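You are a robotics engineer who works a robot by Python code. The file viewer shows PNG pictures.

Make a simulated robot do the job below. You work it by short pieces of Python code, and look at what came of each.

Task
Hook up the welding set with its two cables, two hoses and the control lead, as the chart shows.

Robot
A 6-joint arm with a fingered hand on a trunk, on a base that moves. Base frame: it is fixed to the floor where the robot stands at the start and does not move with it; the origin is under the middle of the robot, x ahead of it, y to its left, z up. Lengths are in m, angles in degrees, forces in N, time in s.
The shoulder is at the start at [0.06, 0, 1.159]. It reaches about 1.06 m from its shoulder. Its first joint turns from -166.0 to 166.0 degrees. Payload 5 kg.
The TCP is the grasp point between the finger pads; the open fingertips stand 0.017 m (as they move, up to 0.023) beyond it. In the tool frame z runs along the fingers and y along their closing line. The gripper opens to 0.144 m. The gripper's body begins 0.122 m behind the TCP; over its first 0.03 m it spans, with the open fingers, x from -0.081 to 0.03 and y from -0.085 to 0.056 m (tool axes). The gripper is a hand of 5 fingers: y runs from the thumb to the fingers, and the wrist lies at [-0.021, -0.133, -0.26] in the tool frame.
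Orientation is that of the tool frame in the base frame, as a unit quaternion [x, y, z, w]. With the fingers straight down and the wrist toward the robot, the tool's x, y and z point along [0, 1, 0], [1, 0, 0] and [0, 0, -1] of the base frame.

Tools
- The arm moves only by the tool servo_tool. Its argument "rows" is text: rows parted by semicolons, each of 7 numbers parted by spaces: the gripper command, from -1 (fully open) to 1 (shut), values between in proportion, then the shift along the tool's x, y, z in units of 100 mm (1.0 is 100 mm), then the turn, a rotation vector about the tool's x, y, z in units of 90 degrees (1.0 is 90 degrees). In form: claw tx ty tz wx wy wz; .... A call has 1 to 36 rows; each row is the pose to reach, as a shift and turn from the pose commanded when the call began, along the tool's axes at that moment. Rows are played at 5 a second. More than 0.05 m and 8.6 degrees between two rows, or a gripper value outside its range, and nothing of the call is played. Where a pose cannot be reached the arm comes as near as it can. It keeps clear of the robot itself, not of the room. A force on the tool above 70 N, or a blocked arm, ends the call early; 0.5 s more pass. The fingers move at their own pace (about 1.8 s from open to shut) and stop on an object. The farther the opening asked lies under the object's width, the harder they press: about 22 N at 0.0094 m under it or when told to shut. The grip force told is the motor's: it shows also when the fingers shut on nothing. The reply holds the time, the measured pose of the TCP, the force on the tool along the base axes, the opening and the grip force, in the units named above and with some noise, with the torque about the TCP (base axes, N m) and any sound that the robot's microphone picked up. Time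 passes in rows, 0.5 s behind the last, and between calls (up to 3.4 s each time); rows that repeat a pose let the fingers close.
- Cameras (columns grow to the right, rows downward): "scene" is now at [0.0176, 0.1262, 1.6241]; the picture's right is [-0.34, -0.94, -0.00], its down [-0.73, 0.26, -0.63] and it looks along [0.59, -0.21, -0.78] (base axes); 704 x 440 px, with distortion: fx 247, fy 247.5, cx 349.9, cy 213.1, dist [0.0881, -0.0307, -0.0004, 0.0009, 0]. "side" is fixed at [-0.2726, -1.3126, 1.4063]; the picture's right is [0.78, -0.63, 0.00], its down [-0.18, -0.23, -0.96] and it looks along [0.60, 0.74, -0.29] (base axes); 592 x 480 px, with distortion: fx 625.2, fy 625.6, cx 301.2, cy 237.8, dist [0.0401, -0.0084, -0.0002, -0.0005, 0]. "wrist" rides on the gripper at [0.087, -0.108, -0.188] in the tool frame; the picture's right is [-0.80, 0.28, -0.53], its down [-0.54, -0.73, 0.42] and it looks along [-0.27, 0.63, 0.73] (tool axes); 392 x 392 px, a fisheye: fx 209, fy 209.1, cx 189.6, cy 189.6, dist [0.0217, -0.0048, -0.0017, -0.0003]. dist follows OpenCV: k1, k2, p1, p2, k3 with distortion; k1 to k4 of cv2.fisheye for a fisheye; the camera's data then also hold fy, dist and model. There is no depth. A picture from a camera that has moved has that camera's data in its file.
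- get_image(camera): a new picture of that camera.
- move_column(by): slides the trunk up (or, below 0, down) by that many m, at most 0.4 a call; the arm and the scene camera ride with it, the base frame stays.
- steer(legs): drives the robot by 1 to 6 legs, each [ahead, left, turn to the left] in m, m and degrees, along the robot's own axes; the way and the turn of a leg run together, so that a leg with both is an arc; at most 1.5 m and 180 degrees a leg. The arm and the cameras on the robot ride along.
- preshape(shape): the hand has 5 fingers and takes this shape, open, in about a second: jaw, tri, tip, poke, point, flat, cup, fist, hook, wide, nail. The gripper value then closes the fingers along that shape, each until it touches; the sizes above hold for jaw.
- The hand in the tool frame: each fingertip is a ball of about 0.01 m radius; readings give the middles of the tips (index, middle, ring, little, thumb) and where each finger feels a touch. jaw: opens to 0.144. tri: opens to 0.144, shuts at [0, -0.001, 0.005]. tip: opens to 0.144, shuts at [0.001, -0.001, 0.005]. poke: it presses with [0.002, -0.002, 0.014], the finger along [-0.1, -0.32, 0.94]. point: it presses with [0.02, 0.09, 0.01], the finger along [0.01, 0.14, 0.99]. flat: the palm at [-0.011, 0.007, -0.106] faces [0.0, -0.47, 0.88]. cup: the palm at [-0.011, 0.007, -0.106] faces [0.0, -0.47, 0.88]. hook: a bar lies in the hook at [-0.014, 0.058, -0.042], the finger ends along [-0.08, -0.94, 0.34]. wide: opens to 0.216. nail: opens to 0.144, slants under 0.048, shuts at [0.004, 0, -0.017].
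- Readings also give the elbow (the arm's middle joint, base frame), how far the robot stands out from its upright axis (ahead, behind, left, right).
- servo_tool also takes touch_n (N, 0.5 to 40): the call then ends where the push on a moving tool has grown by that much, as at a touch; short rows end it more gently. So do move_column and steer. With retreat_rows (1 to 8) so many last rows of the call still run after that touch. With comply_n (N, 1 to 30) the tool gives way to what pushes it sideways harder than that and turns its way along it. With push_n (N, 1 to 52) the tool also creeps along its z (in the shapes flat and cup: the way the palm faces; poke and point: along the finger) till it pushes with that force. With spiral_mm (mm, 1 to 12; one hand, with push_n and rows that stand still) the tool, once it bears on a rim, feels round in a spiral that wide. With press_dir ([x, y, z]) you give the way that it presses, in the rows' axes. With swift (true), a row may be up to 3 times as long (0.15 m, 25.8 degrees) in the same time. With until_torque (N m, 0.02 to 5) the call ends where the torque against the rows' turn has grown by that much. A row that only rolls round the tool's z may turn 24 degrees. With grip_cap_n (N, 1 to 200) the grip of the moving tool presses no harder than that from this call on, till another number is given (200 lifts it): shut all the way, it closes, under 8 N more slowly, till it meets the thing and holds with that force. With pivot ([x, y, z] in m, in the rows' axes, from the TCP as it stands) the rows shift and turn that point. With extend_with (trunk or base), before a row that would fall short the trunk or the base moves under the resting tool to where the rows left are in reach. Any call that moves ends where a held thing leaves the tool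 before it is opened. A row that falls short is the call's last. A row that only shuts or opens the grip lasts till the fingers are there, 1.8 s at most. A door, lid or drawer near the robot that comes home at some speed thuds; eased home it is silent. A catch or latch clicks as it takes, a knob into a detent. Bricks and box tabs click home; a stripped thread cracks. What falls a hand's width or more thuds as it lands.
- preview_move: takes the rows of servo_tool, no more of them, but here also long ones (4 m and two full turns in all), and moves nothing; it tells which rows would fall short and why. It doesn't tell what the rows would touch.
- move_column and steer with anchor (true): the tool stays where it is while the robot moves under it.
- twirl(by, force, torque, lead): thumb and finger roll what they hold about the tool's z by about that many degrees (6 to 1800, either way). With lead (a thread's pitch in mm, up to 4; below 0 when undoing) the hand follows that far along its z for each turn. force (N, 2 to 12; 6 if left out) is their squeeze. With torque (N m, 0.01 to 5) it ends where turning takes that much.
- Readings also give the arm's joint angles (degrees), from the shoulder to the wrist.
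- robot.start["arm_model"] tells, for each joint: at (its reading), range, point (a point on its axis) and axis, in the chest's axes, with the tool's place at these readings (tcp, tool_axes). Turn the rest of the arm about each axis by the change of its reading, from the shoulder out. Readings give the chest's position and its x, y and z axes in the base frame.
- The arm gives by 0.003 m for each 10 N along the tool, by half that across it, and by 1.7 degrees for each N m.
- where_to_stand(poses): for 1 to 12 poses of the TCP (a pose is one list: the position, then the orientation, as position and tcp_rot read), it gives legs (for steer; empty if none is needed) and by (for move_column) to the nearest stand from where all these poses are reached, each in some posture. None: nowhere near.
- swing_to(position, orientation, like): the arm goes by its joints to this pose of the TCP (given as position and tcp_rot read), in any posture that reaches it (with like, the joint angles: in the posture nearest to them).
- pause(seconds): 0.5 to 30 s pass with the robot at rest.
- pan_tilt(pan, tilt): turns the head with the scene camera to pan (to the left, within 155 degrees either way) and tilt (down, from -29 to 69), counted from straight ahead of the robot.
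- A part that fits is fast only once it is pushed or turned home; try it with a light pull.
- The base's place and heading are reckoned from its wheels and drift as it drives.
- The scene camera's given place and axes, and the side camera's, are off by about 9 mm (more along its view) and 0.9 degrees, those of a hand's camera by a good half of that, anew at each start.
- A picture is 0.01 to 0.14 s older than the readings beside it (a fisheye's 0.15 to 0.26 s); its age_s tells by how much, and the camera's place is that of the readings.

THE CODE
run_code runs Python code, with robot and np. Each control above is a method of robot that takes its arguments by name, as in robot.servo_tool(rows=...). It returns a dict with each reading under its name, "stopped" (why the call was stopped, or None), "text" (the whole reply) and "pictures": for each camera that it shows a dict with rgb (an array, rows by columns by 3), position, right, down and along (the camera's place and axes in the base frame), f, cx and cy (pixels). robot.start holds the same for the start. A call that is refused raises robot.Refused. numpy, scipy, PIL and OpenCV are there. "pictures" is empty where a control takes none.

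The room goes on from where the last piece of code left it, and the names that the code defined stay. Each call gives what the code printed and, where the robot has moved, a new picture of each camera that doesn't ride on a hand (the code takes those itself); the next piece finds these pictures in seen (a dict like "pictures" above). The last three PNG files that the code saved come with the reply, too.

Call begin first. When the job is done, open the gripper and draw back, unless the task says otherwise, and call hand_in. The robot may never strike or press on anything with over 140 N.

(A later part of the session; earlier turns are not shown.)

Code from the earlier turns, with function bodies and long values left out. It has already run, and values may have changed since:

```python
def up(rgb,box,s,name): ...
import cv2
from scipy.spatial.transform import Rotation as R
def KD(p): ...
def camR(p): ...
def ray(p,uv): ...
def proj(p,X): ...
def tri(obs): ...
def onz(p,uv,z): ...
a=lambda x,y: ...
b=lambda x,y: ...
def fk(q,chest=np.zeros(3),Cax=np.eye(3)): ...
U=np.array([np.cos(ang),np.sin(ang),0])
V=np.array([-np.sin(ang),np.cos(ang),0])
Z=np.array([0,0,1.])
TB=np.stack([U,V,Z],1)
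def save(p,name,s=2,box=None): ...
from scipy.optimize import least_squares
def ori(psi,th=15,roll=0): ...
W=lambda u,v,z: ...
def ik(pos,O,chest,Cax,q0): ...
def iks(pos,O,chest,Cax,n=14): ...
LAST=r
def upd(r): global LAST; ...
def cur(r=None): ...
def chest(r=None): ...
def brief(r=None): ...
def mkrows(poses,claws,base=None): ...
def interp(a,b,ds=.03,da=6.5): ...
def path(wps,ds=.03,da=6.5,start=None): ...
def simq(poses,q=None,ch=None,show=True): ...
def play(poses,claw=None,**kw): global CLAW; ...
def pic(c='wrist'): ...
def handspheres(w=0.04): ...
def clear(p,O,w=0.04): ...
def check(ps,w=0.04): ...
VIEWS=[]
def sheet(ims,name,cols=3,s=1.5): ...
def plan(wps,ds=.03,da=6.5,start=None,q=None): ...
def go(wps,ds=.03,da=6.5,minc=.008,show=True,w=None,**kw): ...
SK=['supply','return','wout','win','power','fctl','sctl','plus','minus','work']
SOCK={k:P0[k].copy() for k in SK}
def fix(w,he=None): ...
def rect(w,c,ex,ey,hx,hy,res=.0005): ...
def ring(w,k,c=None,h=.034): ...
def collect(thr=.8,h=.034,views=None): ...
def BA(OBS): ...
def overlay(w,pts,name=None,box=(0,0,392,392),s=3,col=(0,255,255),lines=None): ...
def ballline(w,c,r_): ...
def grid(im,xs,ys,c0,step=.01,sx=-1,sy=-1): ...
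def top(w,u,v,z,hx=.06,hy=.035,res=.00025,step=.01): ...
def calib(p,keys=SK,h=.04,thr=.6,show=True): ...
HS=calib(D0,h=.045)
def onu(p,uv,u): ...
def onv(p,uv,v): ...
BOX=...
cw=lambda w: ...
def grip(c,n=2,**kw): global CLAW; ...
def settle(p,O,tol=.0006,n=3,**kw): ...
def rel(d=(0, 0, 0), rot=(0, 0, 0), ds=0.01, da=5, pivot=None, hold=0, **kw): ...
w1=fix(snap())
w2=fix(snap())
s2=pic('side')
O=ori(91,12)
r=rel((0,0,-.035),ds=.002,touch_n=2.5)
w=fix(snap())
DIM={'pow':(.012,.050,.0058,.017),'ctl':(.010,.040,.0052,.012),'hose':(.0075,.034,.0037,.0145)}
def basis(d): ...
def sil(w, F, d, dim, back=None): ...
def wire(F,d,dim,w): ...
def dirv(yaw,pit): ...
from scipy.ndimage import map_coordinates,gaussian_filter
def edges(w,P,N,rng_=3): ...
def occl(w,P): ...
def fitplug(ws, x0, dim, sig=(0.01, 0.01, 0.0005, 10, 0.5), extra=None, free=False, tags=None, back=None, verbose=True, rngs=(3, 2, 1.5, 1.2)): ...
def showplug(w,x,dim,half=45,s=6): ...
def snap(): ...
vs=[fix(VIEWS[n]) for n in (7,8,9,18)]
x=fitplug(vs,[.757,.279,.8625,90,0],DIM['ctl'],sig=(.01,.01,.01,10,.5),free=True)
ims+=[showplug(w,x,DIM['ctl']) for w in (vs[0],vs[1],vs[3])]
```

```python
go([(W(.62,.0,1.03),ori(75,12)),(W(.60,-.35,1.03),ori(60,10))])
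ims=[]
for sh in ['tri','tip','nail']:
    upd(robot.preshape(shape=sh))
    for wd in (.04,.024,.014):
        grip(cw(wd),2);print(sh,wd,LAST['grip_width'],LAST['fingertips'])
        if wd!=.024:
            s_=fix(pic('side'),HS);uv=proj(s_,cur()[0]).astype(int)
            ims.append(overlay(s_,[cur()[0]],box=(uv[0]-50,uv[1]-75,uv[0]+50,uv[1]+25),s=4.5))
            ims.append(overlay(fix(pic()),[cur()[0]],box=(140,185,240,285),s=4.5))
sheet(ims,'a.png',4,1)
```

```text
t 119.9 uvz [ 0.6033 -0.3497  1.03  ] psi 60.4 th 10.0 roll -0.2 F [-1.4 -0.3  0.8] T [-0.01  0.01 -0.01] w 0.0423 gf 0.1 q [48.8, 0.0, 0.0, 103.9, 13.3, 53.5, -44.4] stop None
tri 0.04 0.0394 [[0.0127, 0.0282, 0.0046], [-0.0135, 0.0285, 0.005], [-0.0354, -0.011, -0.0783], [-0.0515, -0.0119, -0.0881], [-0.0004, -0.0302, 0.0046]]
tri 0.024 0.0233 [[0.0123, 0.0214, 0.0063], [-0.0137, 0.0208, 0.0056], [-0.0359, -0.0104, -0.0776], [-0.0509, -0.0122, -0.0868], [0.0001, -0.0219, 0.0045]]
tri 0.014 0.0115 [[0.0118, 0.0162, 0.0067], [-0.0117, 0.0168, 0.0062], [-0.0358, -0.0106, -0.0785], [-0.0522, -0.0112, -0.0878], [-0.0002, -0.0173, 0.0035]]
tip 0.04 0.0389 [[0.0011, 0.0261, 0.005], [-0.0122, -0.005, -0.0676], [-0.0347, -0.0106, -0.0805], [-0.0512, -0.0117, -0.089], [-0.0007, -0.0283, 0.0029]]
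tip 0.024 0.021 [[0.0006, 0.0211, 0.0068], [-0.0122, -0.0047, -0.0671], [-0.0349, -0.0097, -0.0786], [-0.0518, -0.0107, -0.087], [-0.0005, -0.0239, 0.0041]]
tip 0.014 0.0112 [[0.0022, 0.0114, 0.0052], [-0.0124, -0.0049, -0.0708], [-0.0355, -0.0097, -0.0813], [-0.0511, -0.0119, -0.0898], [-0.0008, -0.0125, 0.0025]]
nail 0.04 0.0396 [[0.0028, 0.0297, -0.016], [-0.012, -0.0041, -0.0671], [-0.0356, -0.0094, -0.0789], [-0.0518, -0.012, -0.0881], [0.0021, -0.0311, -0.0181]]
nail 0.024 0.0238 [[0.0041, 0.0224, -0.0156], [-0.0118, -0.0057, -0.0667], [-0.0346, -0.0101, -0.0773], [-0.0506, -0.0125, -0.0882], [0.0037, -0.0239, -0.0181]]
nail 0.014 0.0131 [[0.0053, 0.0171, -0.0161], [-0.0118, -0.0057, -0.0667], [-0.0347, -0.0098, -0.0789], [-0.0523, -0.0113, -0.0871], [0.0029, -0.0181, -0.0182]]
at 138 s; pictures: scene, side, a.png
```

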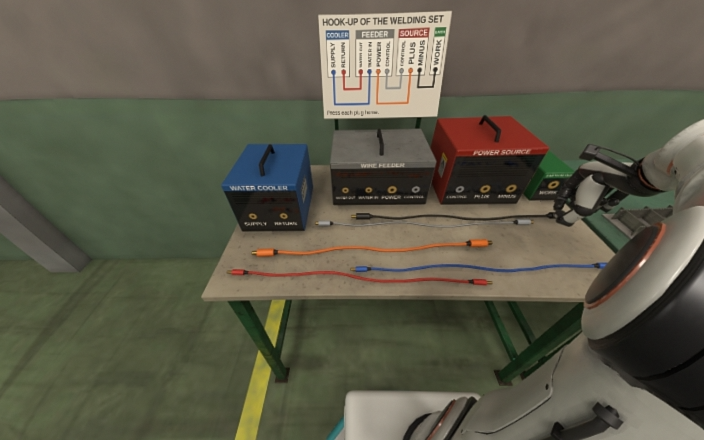

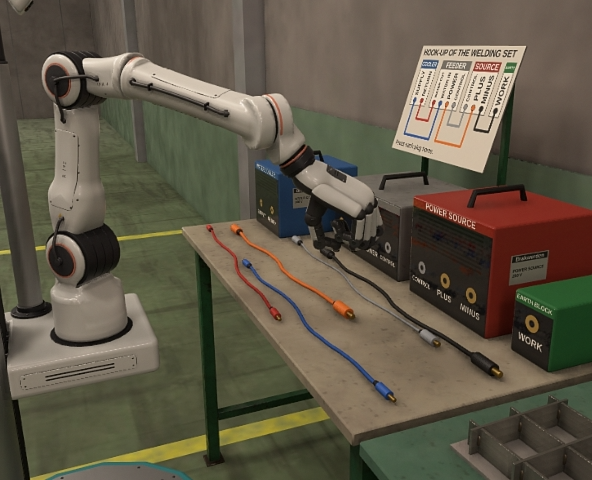

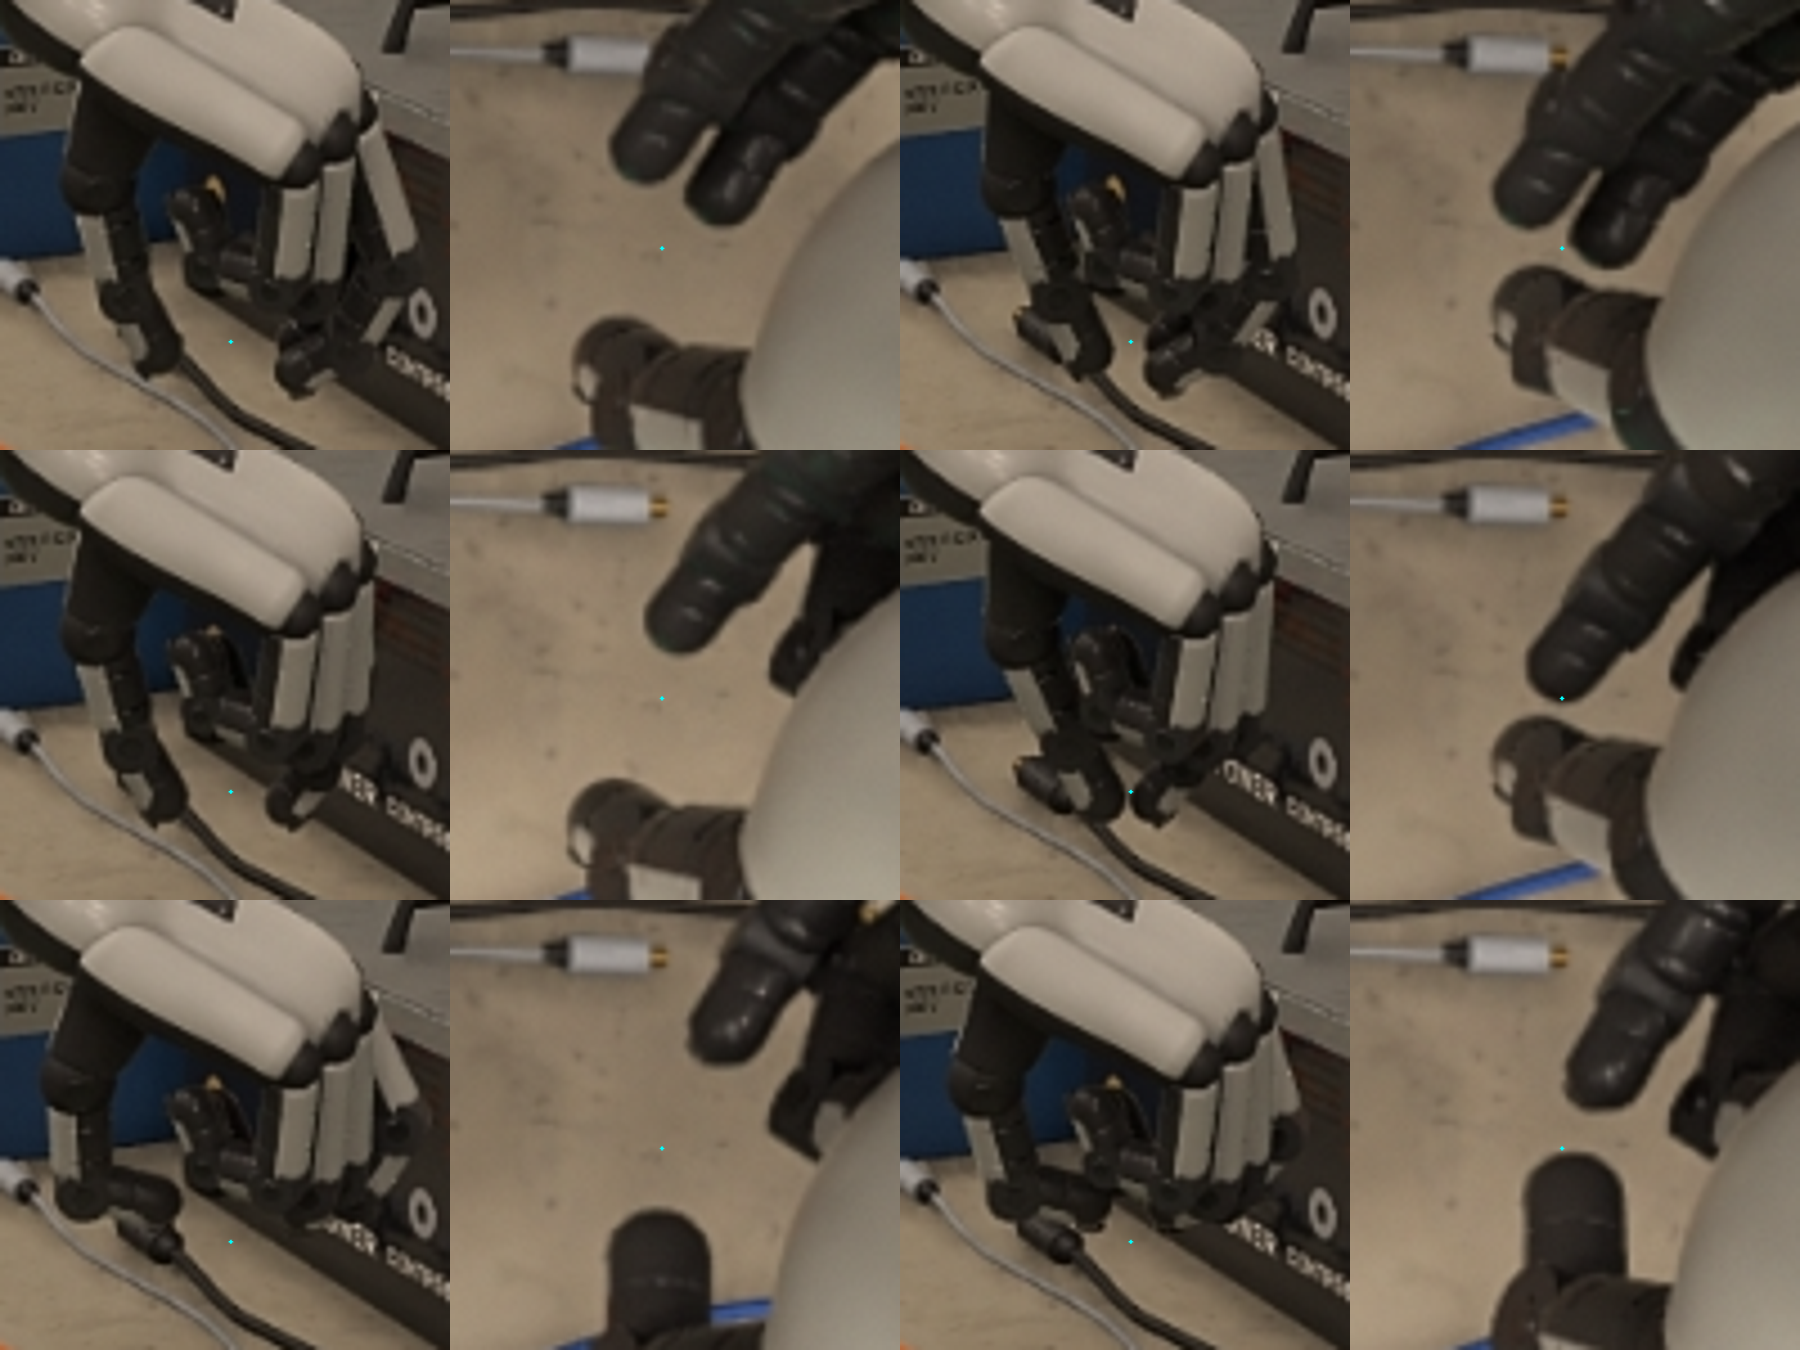

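```python
upd(robot.preshape(shape='tri'));grip(cw(.036))
ZT=.853
def big(w,u,v,z=None,hx=.2,hy=.15,res=.0005,step=.05):
    im,xs,ys=rect(w,W(u,v,z or ZT+.008),-V,-U,hx,hy,res);im=im.copy()
    for val in np.arange(np.ceil((v-hx)/step),np.floor((v+hx)/step)+1)*step:
        i=min(int(round((v-val-xs[0])/res)),im.shape[1]-1);im[::5,i]=(255,255,0);cv2.putText(im,'%d'%round(val*1000),(i-12,12),cv2.FONT_HERSHEY_SIMPLEX,.4,(255,255,0),1)
    for val in np.arange(np.ceil((u-hy)/step),np.floor((u+hy)/step)+1)*step:
        j=min(int(round((u-val-ys[0])/res)),im.shape[0]-1);im[j,::5]=(255,255,0);cv2.putText(im,'%d'%round(val*1000),(0,j+4),cv2.FONT_HERSHEY_SIMPLEX,.4,(255,255,0),1)
    return im
go([(W(.72,-.50,.96),ori(75,12))]);wa=fix(snap())
go([(W(.72,-.62,.96),ori(75,12))]);wb=fix(snap())
sheet([big(wa,.72,-.45),big(wb,.72,-.45)],'a.png',2,1)
```

```text
t 143.6 uvz [ 0.7171 -0.5042  0.9608] psi 74.9 th 12.0 roll 0.1 F [ 0.2 -0.2  0.2] T [ 0.02 -0.06  0.02] w 0.0346 gf 0.1 q [52.4, 41.5, 0.0, 56.3, 14.4, 72.5, -65.2] stop None
NOT RUN 0.01988087380416914 (0.0921, 'earth', 3) 0.0894 7.75201333631232 [ 53.  43.   0.  12.   4.  73. -66.] [ 58.  68.   0.  55.  14.  95. -66.]
Traceback (most recent call last):
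  File "code22", line 12, in <module>
    go([(W(.72,-.62,.96),ori(75,12))]);wb=fix(snap())
    ~~^^^^^^^^^^^^^^^^^^^^^^^^^^^^^^^^
  File "code10", line 12, in go
    print('NOT RUN',e,b,t,stp,np.round(Q.min(0)),np.round(Q.max(0)));raise RuntimeError('path')
                                                                     ^^^^^^^^^^^^^^^^^^^^^^^^^^
RuntimeError: path
at 144 s; pictures: scene, side
```

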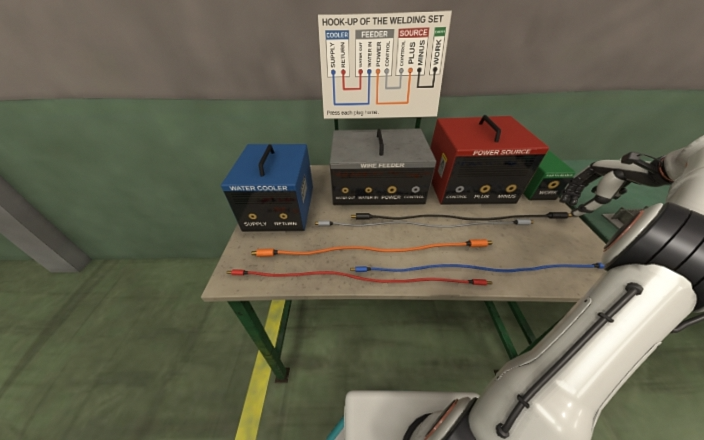

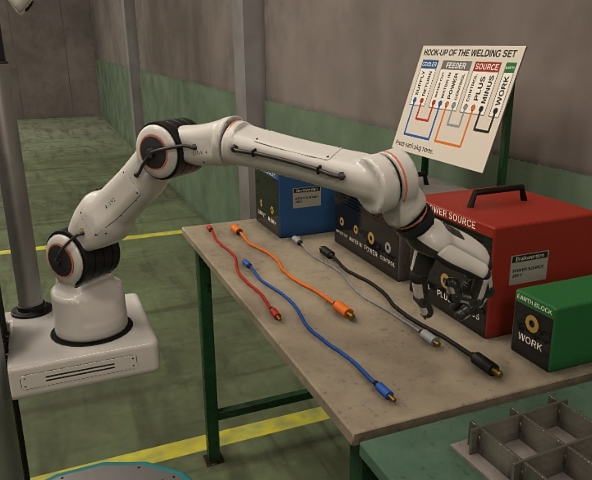

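```python
go([(W(.68,-.2,1.0),ori(55,15))])
r=upd(robot.steer(legs=[[0,-.25,0]]));brief();print(r['robot x, y, heading'])
def register(views,thr=.8,h=.03,apply=True):
    OB,ims=collect(thr,h,views);c=np.mean([SOCK[o[1]] for o in OB],0);ws={n:fix(VIEWS[n]) for n in views}
    Tf=lambda x,X:c+R.from_rotvec([0,0,x[3]]).as_matrix()@(X-c)+TB@x[:3]
    f=lambda x:np.r_[np.concatenate([proj(ws[n],Tf(x,SOCK[k]))-uv for n,k,uv,s in OB])/.4,x[:2]/.02,x[2]/.002,x[3]/.02]
    s=least_squares(f,np.zeros(4),loss='soft_l1',x_scale=.001)
    print('register',len(OB),sorted(set(o[1] for o in OB)),'shift mm',s.x[:3]*1000,'deg %.2f'%np.degrees(s.x[3]),'rms %.2f'%(s.fun[:-4].std()*.4))
    if apply:
        global PSI0
        for k in SK: SOCK[k]=Tf(s.x,SOCK[k])
        for k,(a_,b_) in BOX.items():
            m=TB@((np.array(a_)+b_)/2);d=(Tf(s.x,m)-m)@TB;BOX[k]=(list(np.array(a_)+d),list(np.array(b_)+d))
        PSI0+=np.degrees(s.x[3])
PSI0=-.65
n0=len(VIEWS);snap()
go([(W(.72,-.62,.96),ori(70,12))]);wb=fix(snap())
go([(W(.75,-.50,.96),ori(25,15))]);wc=fix(snap())
go([(W(.72,-.30,.96),ori(30,15))]);wd=fix(snap())
register(range(n0,len(VIEWS)))
sheet([big(wb,.72,-.45),big(wc,.72,-.45)],'a.png',2,1)
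```

```text
t 147.4 uvz [ 0.6809 -0.1993  1.0015] psi 55.0 th 14.9 roll 0.2 F [ 0.   0.  -0.7] T [ 0.    0.   -0.01] w 0.0346 gf 0.1 q [27.6, -5.2, 0.0, 114.3, 4.3, 38.1, -7.1] stop None
t 149.3 uvz [ 0.6777 -0.454   1.0017] psi 55.2 th 15.0 roll 0.2 F [-0.5 -0.4 -0.1] T [-0.01 -0.   -0.03] w 0.0346 gf 0.2 q [27.7, -5.2, 0.0, 114.3, 4.5, 38.3, -7.4] stop None
[0.0243, -0.2765, -16.9]
t 152.0 uvz [ 0.719  -0.6187  0.9578] psi 69.6 th 12.2 roll 0.0 F [-0.1  0.4  1.4] T [-0.02 -0.02 -0.02] w 0.0346 gf 0.0 q [43.0, 20.6, 0.0, 88.5, 20.6, 51.6, -51.9] stop None
t 156.1 uvz [ 0.7497 -0.5021  0.9627] psi 25.1 th 15.1 roll -0.2 F [ 0.4 -0.2 -0.7] T [ 0.   -0.01 -0.04] w 0.0346 gf 0.1 q [19.1, 8.0, 0.0, 105.3, -40.9, 39.4, 61.0] stop None
t 158.6 uvz [ 0.7178 -0.3019  0.9573] psi 29.9 th 14.9 roll -0.1 F [0.5 0.  0.6] T [-0.01 -0.    0.06] w 0.0346 gf 0.1 q [-4.3, -1.6, 0.0, 117.1, -55.0, 49.6, 82.3] stop None
register 12 ['minus', 'plus', 'sctl', 'work'] shift mm [ 0.9507 -4.5229 -0.5802] deg -0.13 rms 0.42
at 159 s; pictures: scene, side, a.png
```

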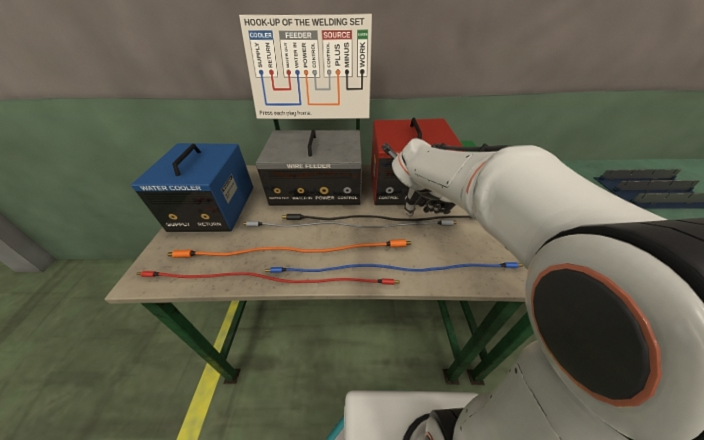

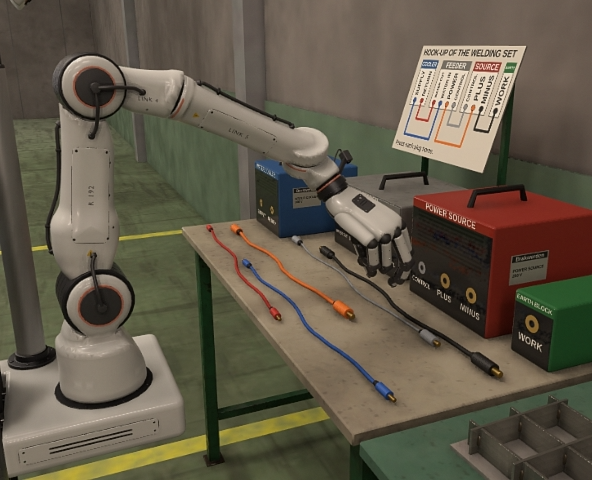

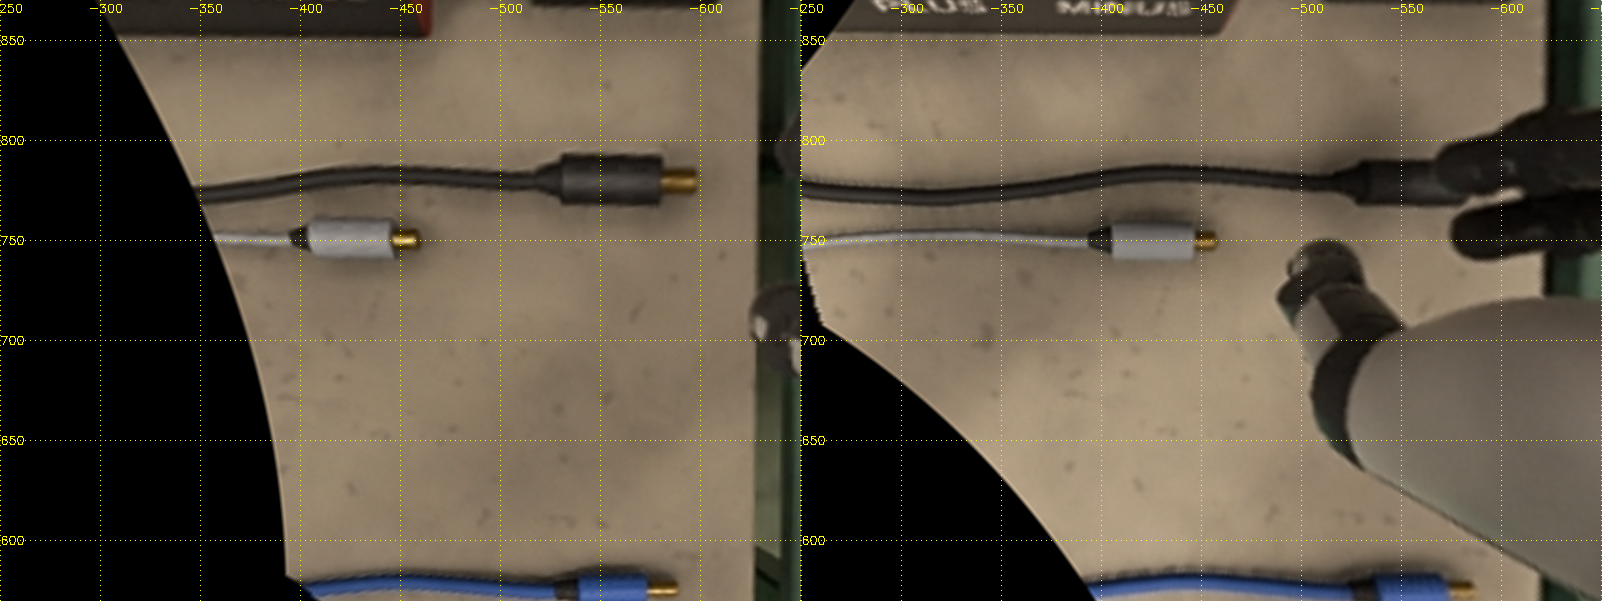

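```python
COL='grey'
def feat(w,kind):
    im=np.asarray(w['rgb']).astype(float)+6;L=np.log(im);r_,g_,b_=L[...,0],L[...,1],L[...,2]
    return {'pin':-b_+.5*(r_-b_),'black':-L.mean(2),'grey':3*(b_-r_),'orange':(r_-b_)+.5*(r_-g_),'red':1.5*(r_-g_),'blue':1.2*(b_-r_)}[kind]
def edges(w,P,N,rng_,T):
    uv=proj(w,P);nn=proj(w,P+N*.001)-uv;nn/=np.linalg.norm(nn,axis=1)[:,None]
    ts=np.arange(-rng_,rng_+.01,.1);pts=uv[:,None]+ts[None,:,None]*nn[:,None];G={}
    for kind in ('pin',COL):
        im=feat(w,kind);smp=lambda q:map_coordinates(im,[q[...,1],q[...,0]],order=3,mode='nearest')
        G[kind]=smp(pts-.5*nn[:,None])-smp(pts+.5*nn[:,None])
    isp=np.array([t[0] in 'pt' for t in T]);g=np.where(isp[:,None],G['pin'],G[COL])*50
    j=(g*np.exp(-.5*(ts/rng_)**2)).argmax(1)
    return uv+ts[j,None]*nn,nn,g[np.arange(len(j)),j]*((j>0)&(j<len(ts)-1))
KIND={'black':'pow','orange':'pow','grey':'ctl','red':'hose','blue':'hose'}
def fitplug(ws,x0,sig=(.01,.01,.0005,10,.5),extra=None,free=False,tags=None,back=None,verbose=True,rngs=(3.5,2,1.5,1.5)):
    x0=np.array(x0,float);x=x0.copy();dm=np.array(DIM[KIND[COL]])
    for rg in rngs:
        E=[]
        for w in ws:
            P,N,T=sil(w,TB@x[:3],dirv(*x[3:5]),dm,back);e,nn,g=edges(w,P,N,rg,T);ok=(g>3)&~occl(w,P)
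            if tags: ok&=np.isin(T,tags)
            E.append((e,nn,ok*np.minimum(g/8,1),len(P)))
        def f(y):
            dd=dm.copy()
            if free: dd[[0,2]]=y[5:7]
            r_=[]
            for w,(e,nn,wt,n_) in zip(ws,E):
                P,N,T=sil(w,TB@y[:3],dirv(*y[3:5]),dd,back);r_.append(((proj(w,P)-e)*nn).sum(1)*wt/.6)
            r_=np.concatenate(r_);r_=np.sign(r_)*np.sqrt(np.log1p(r_**2))
            return np.r_[r_,(y[:5]-x0)/np.array(sig),extra(y) if extra else []]
        s=least_squares(f,np.r_[x,dm[[0,2]]] if free else x,x_scale=[.001]*3+[1,1]+([.001]*2 if free else []));x=s.x[:5]
        if free: dm[[0,2]]=s.x[5:7]
    if verbose: print('plug',COL,np.round(x,4),'n',[int((e[2]>0).sum()) for e in E],'cost %.1f'%s.cost,dm if free else '')
    return x
def showplug(w,x,half=40,s=6):
    dim=DIM[KIND[COL]];F=TB@x[:3];d=dirv(*x[3:5]);uv=proj(w,F-d*.01);box=(int(uv[0])-half,int(uv[1])-half,int(uv[0])+half,int(uv[1])+half)
    return overlay(w,[],box=box,s=s,lines=wire(F,d,dim,w))
for COL,ns,x0 in [('orange',(6,7,18),[.649,.2235,.8645,91.5,0]),('blue',(6,7,12,18),[.565,.152,.860,91.5,0]),('grey',(7,8,9,18),[.757,.279,.8625,90,0]),('black',(5,6,7),[.788,.145,.865,90,0])]:
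    fitplug([fix(VIEWS[n]) for n in ns],x0,sig=(.01,.01,.01,10,.5),free=True)
COL='grey';xg=fitplug([wb,wc],[.75,-.447,ZT+.010,-90,0],free=True);ims=[showplug(wb,xg),showplug(wc,xg)]
COL='black';xb=fitplug([wb],[.78,-.581,ZT+.012,-90,0],free=True);ims+=[showplug(wb,xb)]
sheet(ims,'a.png',3,1)
```

```text
plug orange [ 0.648   0.2237  0.8668 90.9932  0.0081] n [74, 78, 65] cost 19.7 [0.0116 0.05   0.0053 0.017 ]
plug blue [ 0.5646  0.1516  0.86   91.5953  0.1083] n [58, 56, 57, 58] cost 32.6 [0.0074 0.034  0.0038 0.0145]
plug grey [ 0.7575  0.2777  0.8625 89.1942 -0.0668] n [60, 60, 60, 60] cost 15.0 [0.0089 0.04   0.0048 0.012 ]
plug black [ 0.7908  0.1448  0.8591 89.0978  0.0637] n [78, 78, 78] cost 17.1 [0.0113 0.05   0.0056 0.017 ]
plug grey [  0.7494  -0.4456   0.8631 -90.434   -0.112 ] n [60, 60] cost 10.6 [0.0091 0.04   0.0045 0.012 ]
plug black [  0.7777  -0.5793   0.865  -91.0833   0.0179] n [78] cost 3.2 [0.011  0.05   0.0052 0.017 ]
at 159 s; pictures: a.png
```

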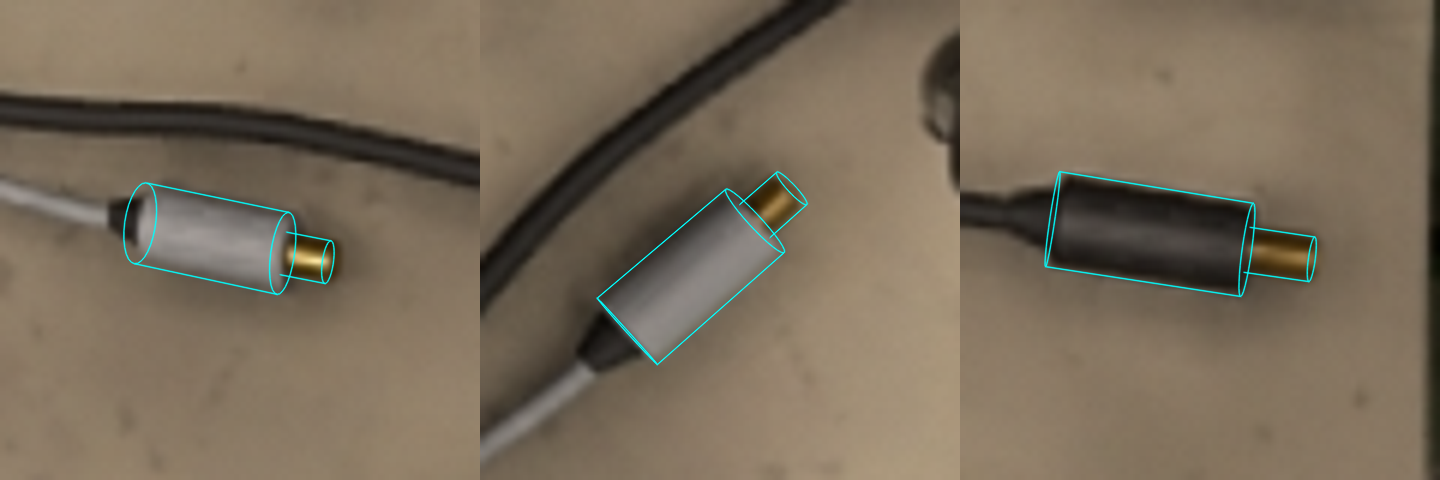

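```python
DIM={'pow':(.0115,.050,.0055,.017),'ctl':(.0093,.040,.0047,.012),'hose':(.0072,.034,.0037,.0145)}
def tips(): print('   tips',[t for t in np.array(LAST['fingertips'])[[0,1,4]].tolist()])
def descend(p,O,zlow=None):
    go([(W(p[0],p[1],ZT+.045),O)],ds=.02,show=False,minc=.004);settle(W(p[0],p[1],ZT+.045),O,n=1)
    play(interp(cur(),(W(p[0],p[1],ZT+.027),O),ds=.006));e=cur()[0]@TB
    r=play(interp(cur(),(W(p[0],p[1],ZT+.008),O),ds=.0012),touch_n=2);brief()
COL='grey'
grip(cw(.029))
O=ori(89.6,3);pg=(.748,-.4255)
go([(W(pg[0],pg[1],.93),O)])
descend(pg,O)
w=fix(snap());brief();tips()
sheet([overlay(w,[],box=(120,170,260,310),s=5)],'a.png',2,1)
```

```text
t 164.1 uvz [ 0.7517 -0.4231  0.9297] psi 89.8 th 3.3 roll -0.0 F [-1.  -0.8 -0.1] T [-0.02 -0.02  0.06] w 0.0268 gf 0.1 q [23.3, 11.8, 0.0, 103.3, 19.5, 40.4, -53.1] stop None
t 169.8 uvz [ 0.7472 -0.4241  0.8687] psi 89.6 th 2.9 roll -0.3 F [-0.4 -1.3 -0.1] T [-0.03 -0.03 -0.01] w 0.0265 gf 0.1 q [23.5, 15.2, 0.0, 108.2, 29.3, 31.7, -59.8] stop stopped in row 13: the force on the tool changed by as much as was asked; the commanded pose now lies on the row's line, as far along as the tool got
   >> stopped in row 13: the force on the tool changed by as much as was asked; the commanded pose now lies on the row's line, as far along as the tool got
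t 170.3 uvz [ 0.7472 -0.4241  0.8687] psi 89.5 th 3.0 roll -0.4 F [-0.1 -0.1  0.6] T [ 0.   -0.01  0.01] w 0.0264 gf 0.1 q [23.5, 15.2, 0.0, 108.2, 29.3, 31.8, -59.7] stop None
   tips [[0.0116, 0.0238, 0.0054], [-0.0121, 0.0238, 0.0054], [0.0002, -0.0252, 0.0045]]
at 170 s; pictures: scene, side, a.png
```

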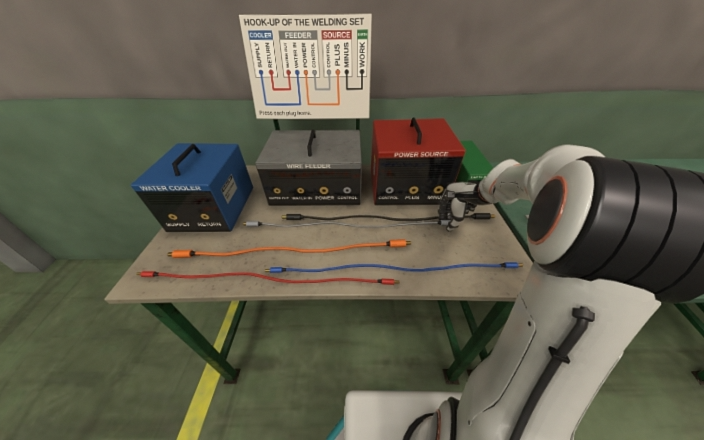

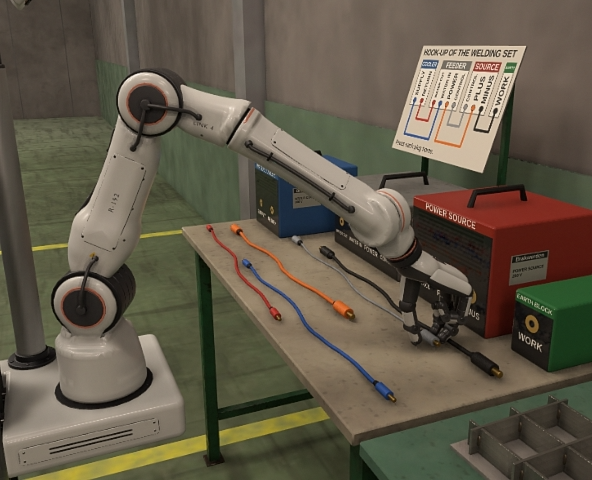

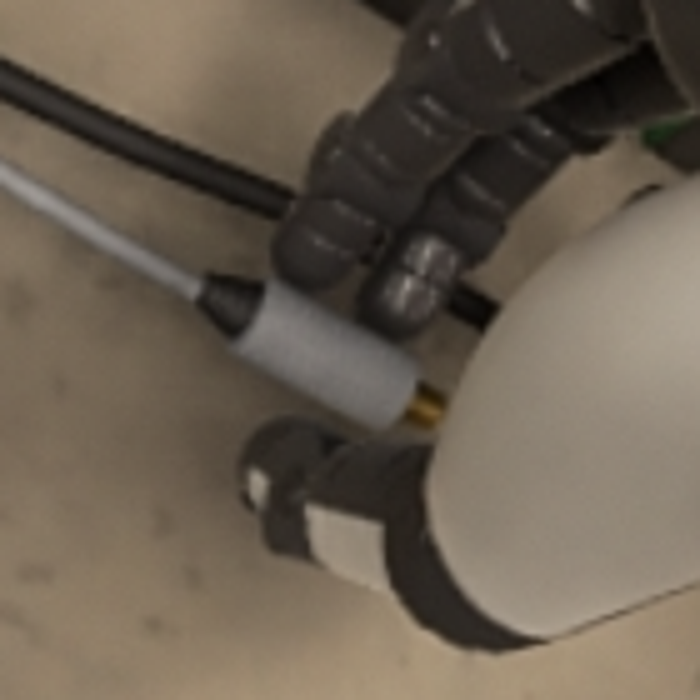

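```python
grip(1,3,grip_cap_n=12);brief();tips()
w1=fix(snap())
rel((0,0,.03),ds=.006);brief();tips()
w2=fix(snap())
upd(robot.pause(seconds=8));brief();tips()
w3=fix(snap())
def hand(w,s=4.5): return overlay(w,[],box=(125,175,255,305),s=s)
sheet([hand(w) for w in (w1,w2,w3)],'a.png',3,1)
```

```text
t 172.0 uvz [ 0.7474 -0.4249  0.8684] psi 89.5 th 3.0 roll -0.1 F [-0.1  0.2  0.5] T [ 0.01 -0.02  0.03] w 0.0145 gf 12.0 q [23.6, 15.2, 0.0, 108.3, 29.4, 31.8, -59.9] stop None
   >> touch: [[0.0128, 0.0097, 0.0073], [-0.0132, 0.0103, 0.007], -, -, [-0.0005, -0.0088, 0.0064]]
   tips [[0.0124, 0.0179, 0.0053], [-0.0131, 0.0172, 0.0061], [-0.0005, -0.0175, 0.0038]]
t 174.2 uvz [ 0.7476 -0.4246  0.898 ] psi 89.5 th 2.9 roll -0.3 F [ 0.5  0.  -0.9] T [ 0.03 -0.    0.  ] w 0.0145 gf 11.2 q [23.5, 13.1, 0.0, 106.4, 24.1, 35.4, -55.9] stop None
   >> touch: [[0.0118, 0.0097, 0.0066], [-0.0131, 0.0108, 0.0074], -, -, [-0.0004, -0.0091, 0.0063]]
   tips [[0.0124, 0.0179, 0.0053], [-0.0131, 0.0172, 0.0061], [-0.0005, -0.0175, 0.0038]]
t 182.7 uvz [ 0.7473 -0.4242  0.8975] psi 89.5 th 3.1 roll -0.3 F [ 0.1  0.1 -0.4] T [0.   0.   0.01] w 0.0155 gf 11.8 q [23.4, 13.1, 0.0, 106.5, 24.2, 35.4, -55.9] stop None
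   >> touch: [[0.0122, 0.0091, 0.0078], [-0.0121, 0.0104, 0.0068], -, -, [-0.0011, -0.0098, 0.0063]]
   tips [[0.0121, 0.0173, 0.0045], [-0.0115, 0.0173, 0.0052], [-0.0009, -0.0182, 0.0035]]
at 183 s; pictures: scene, side, a.png
```

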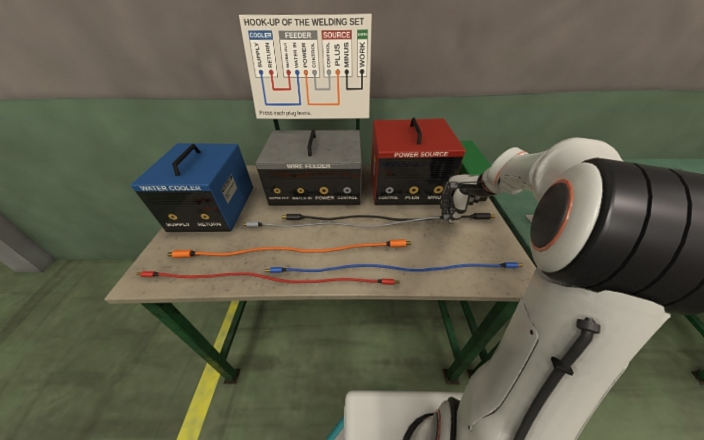

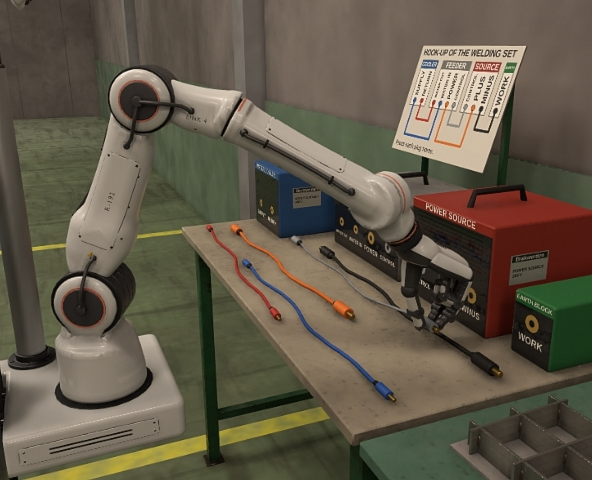

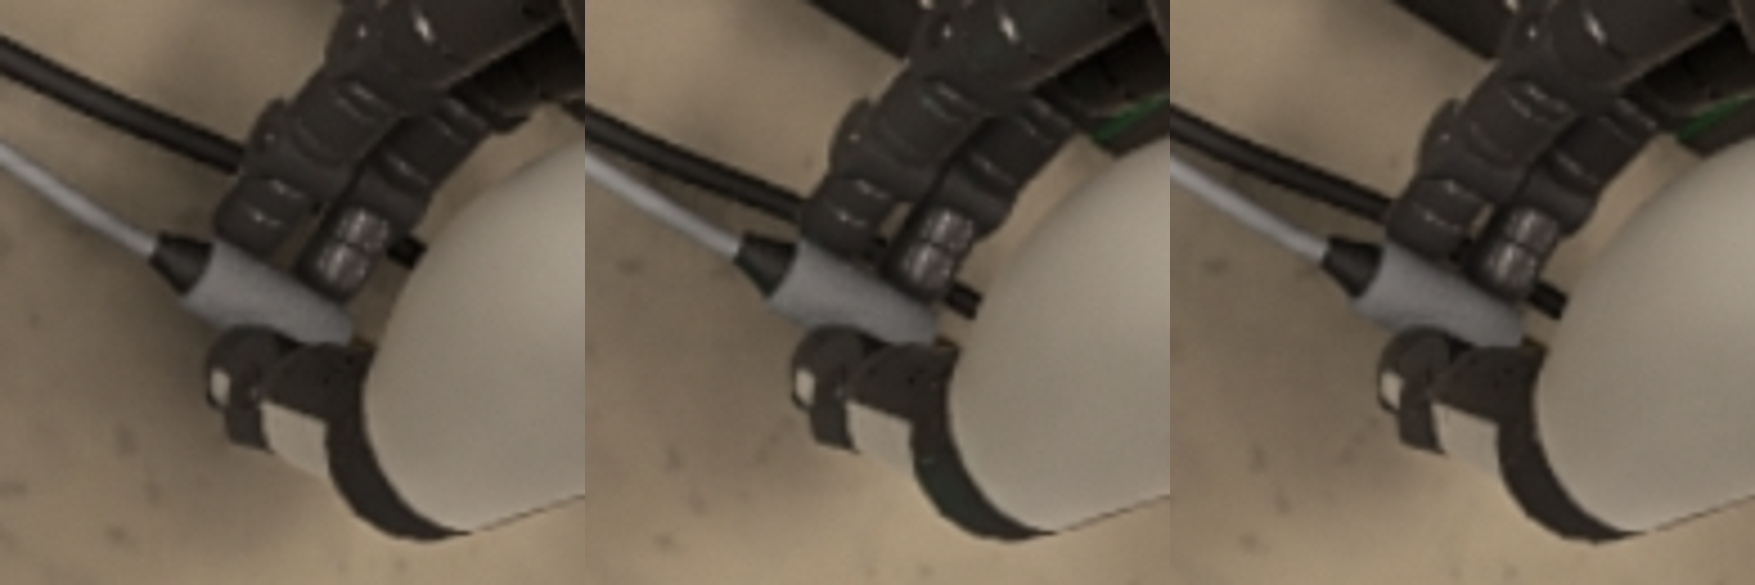

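```python
go([(W(.725,-.36,.93),ori(115,3)),(W(.72,-.13,.93),ori(140,3))],ds=.015,da=4)
w=fix(snap());brief()
sheet([overlay(w,[],s=2)],'a.png',3,1)
```

```text
t 188.9 uvz [ 0.7184 -0.131   0.9303] psi 140.2 th 3.2 roll 0.1 F [-0.1  0.3 -0.8] T [ 0.02 -0.04  0.01] w 0.0154 gf 12.1 q [-0.6, 12.1, 0.0, 102.7, 25.1, 57.4, -87.2] stop None
   >> touch: [[0.0132, 0.0084, 0.0074], [-0.0126, 0.0085, 0.0073], -, -, [-0.0002, -0.0102, 0.0065]]
t 189.4 uvz [ 0.7184 -0.131   0.93  ] psi 140.2 th 3.2 roll 0.1 F [ 0.1 -0.1 -0.6] T [-0.02  0.01  0.01] w 0.0154 gf 11.9 q [-0.6, 12.2, 0.0, 102.7, 25.1, 57.4, -87.2] stop None
   >> touch: [[0.0134, 0.009, 0.0072], [-0.0115, 0.0088, 0.0068], -, -, [-0.0004, -0.0097, 0.006]]
at 189 s; pictures: scene, side, a.png
```

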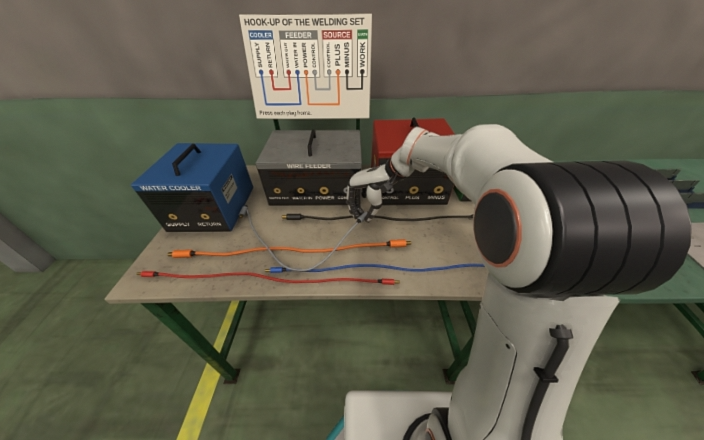

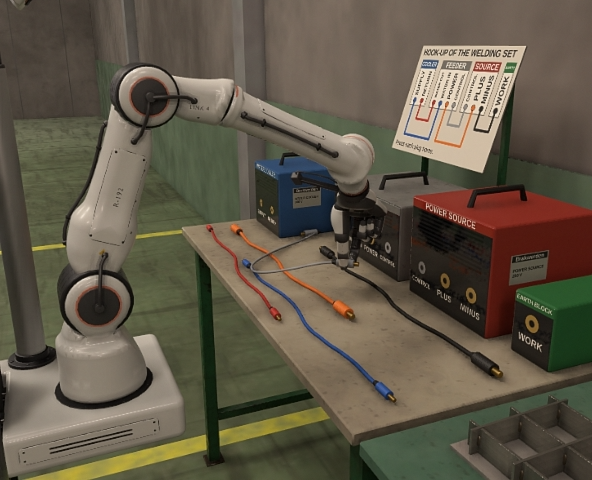

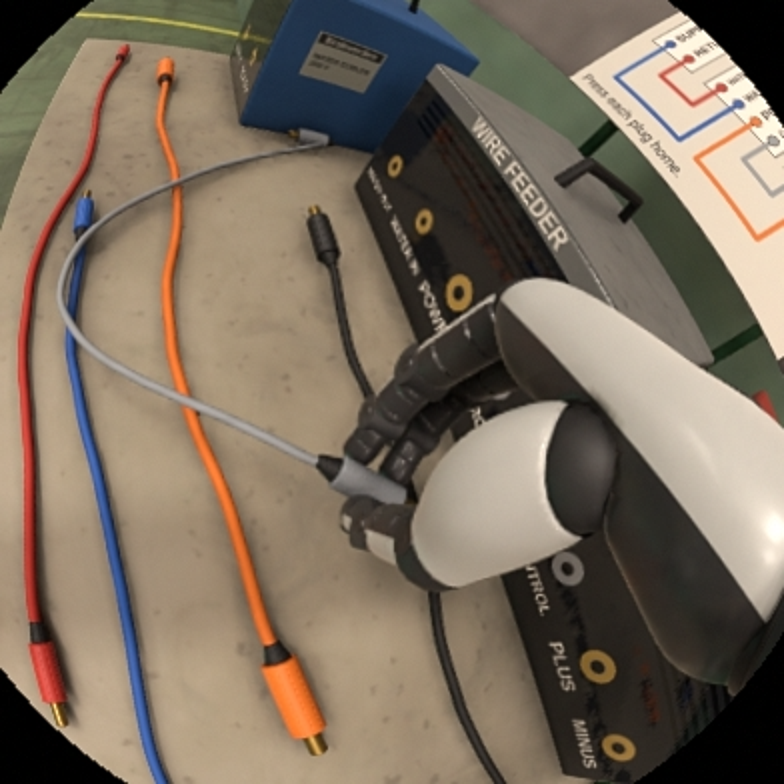

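```python
sheet([overlay(w,[],box=(110,35,200,125),s=8),overlay(seen['side'],[],box=(230,190,380,300),s=6)],'a.png',2,1)
```

```text
at 189 s; pictures: a.png
```

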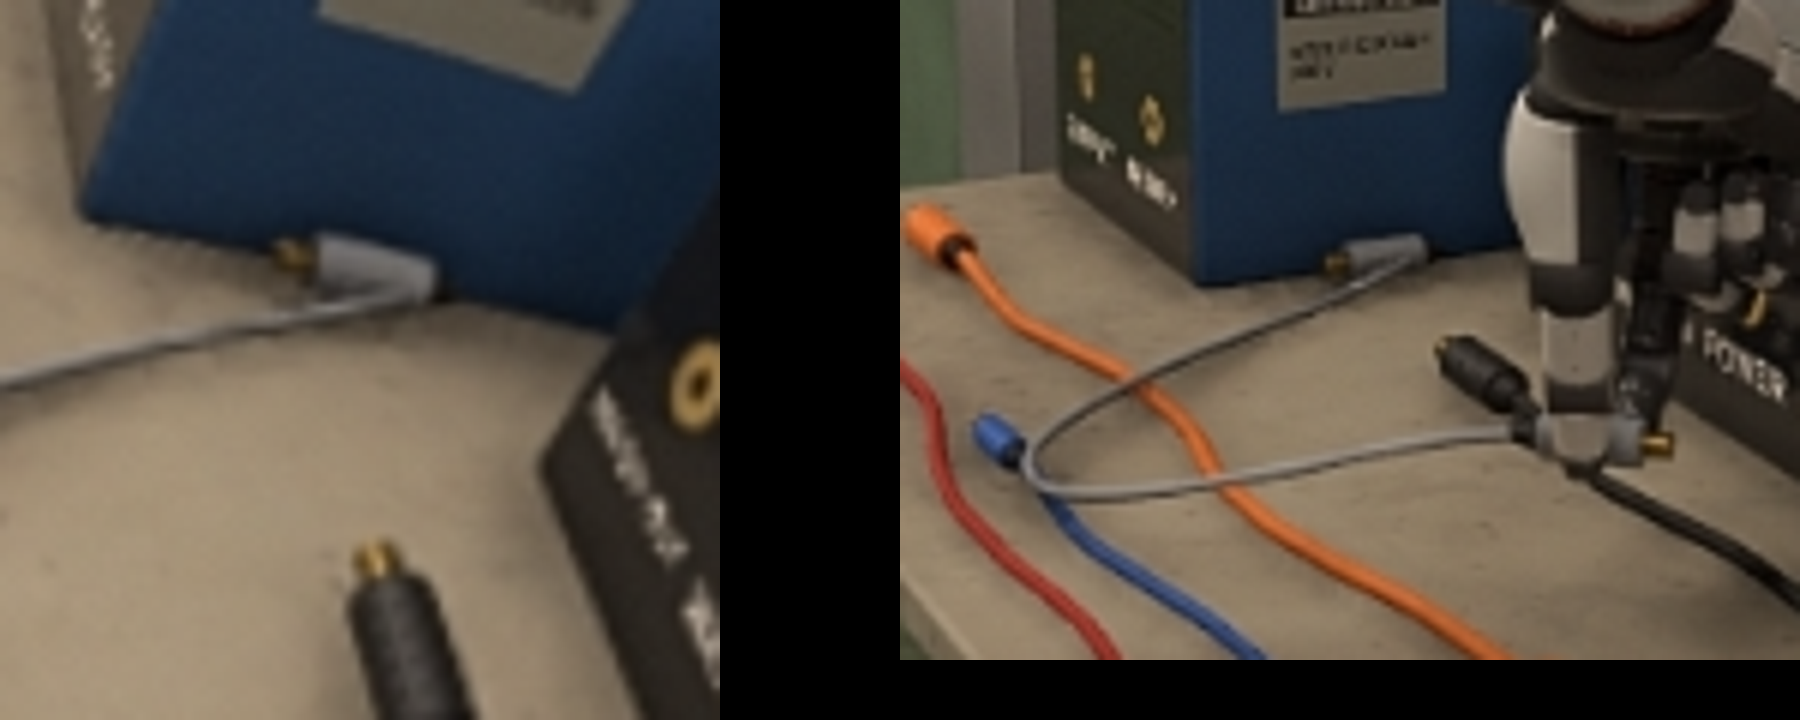

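```python
ims=[]
for (u,v,z,psi) in [(.70,-.28,.94,125),(.68,-.40,.95,110),(.66,-.45,.95,105)]:
    go([(W(u,v,z),ori(psi,3))],ds=.015,da=4);w=fix(snap());ims.append(overlay(pic('side'),[],box=(170,170,470,400),s=2.1))
sheet(ims,'a.png',3,1)
```

```text
t 192.1 uvz [ 0.7001 -0.2799  0.9443] psi 125.4 th 2.9 roll 0.1 F [-0.3  0.2  0.4] T [-0.01 -0.01 -0.05] w 0.0158 gf 11.6 q [15.4, 6.4, 0.0, 108.0, 24.7, 58.3, -88.2] stop None
   >> touch: [[0.0124, 0.0089, 0.0066], [-0.0126, 0.0098, 0.0073], -, -, [0.0001, -0.01, 0.0055]]
t 194.8 uvz [ 0.6806 -0.4005  0.9458] psi 109.8 th 2.9 roll -0.1 F [-0.5  0.5  0.2] T [-0.02  0.02 -0.01] w 0.0159 gf 12.0 q [28.1, 5.2, 0.0, 109.1, 24.8, 56.3, -85.0] stop None
   >> touch: [[0.012, 0.0087, 0.0071], [-0.0131, 0.0095, 0.0067], -, -, [-0.0002, -0.01, 0.0058]]
t 197.5 uvz [ 0.6611 -0.4517  0.949 ] psi 104.8 th 2.9 roll 0.4 F [0.6 0.5 0.6] T [-0.02  0.01  0.02] w 0.0159 gf 11.3 q [33.9, 5.2, 0.0, 108.5, 23.7, 57.7, -85.3] stop None
   >> touch: [[0.013, 0.0091, 0.0062], [-0.0133, 0.009, 0.0067], -, -, [-0.0004, -0.0104, 0.0049]]
at 198 s; pictures: scene, side, a.png
```

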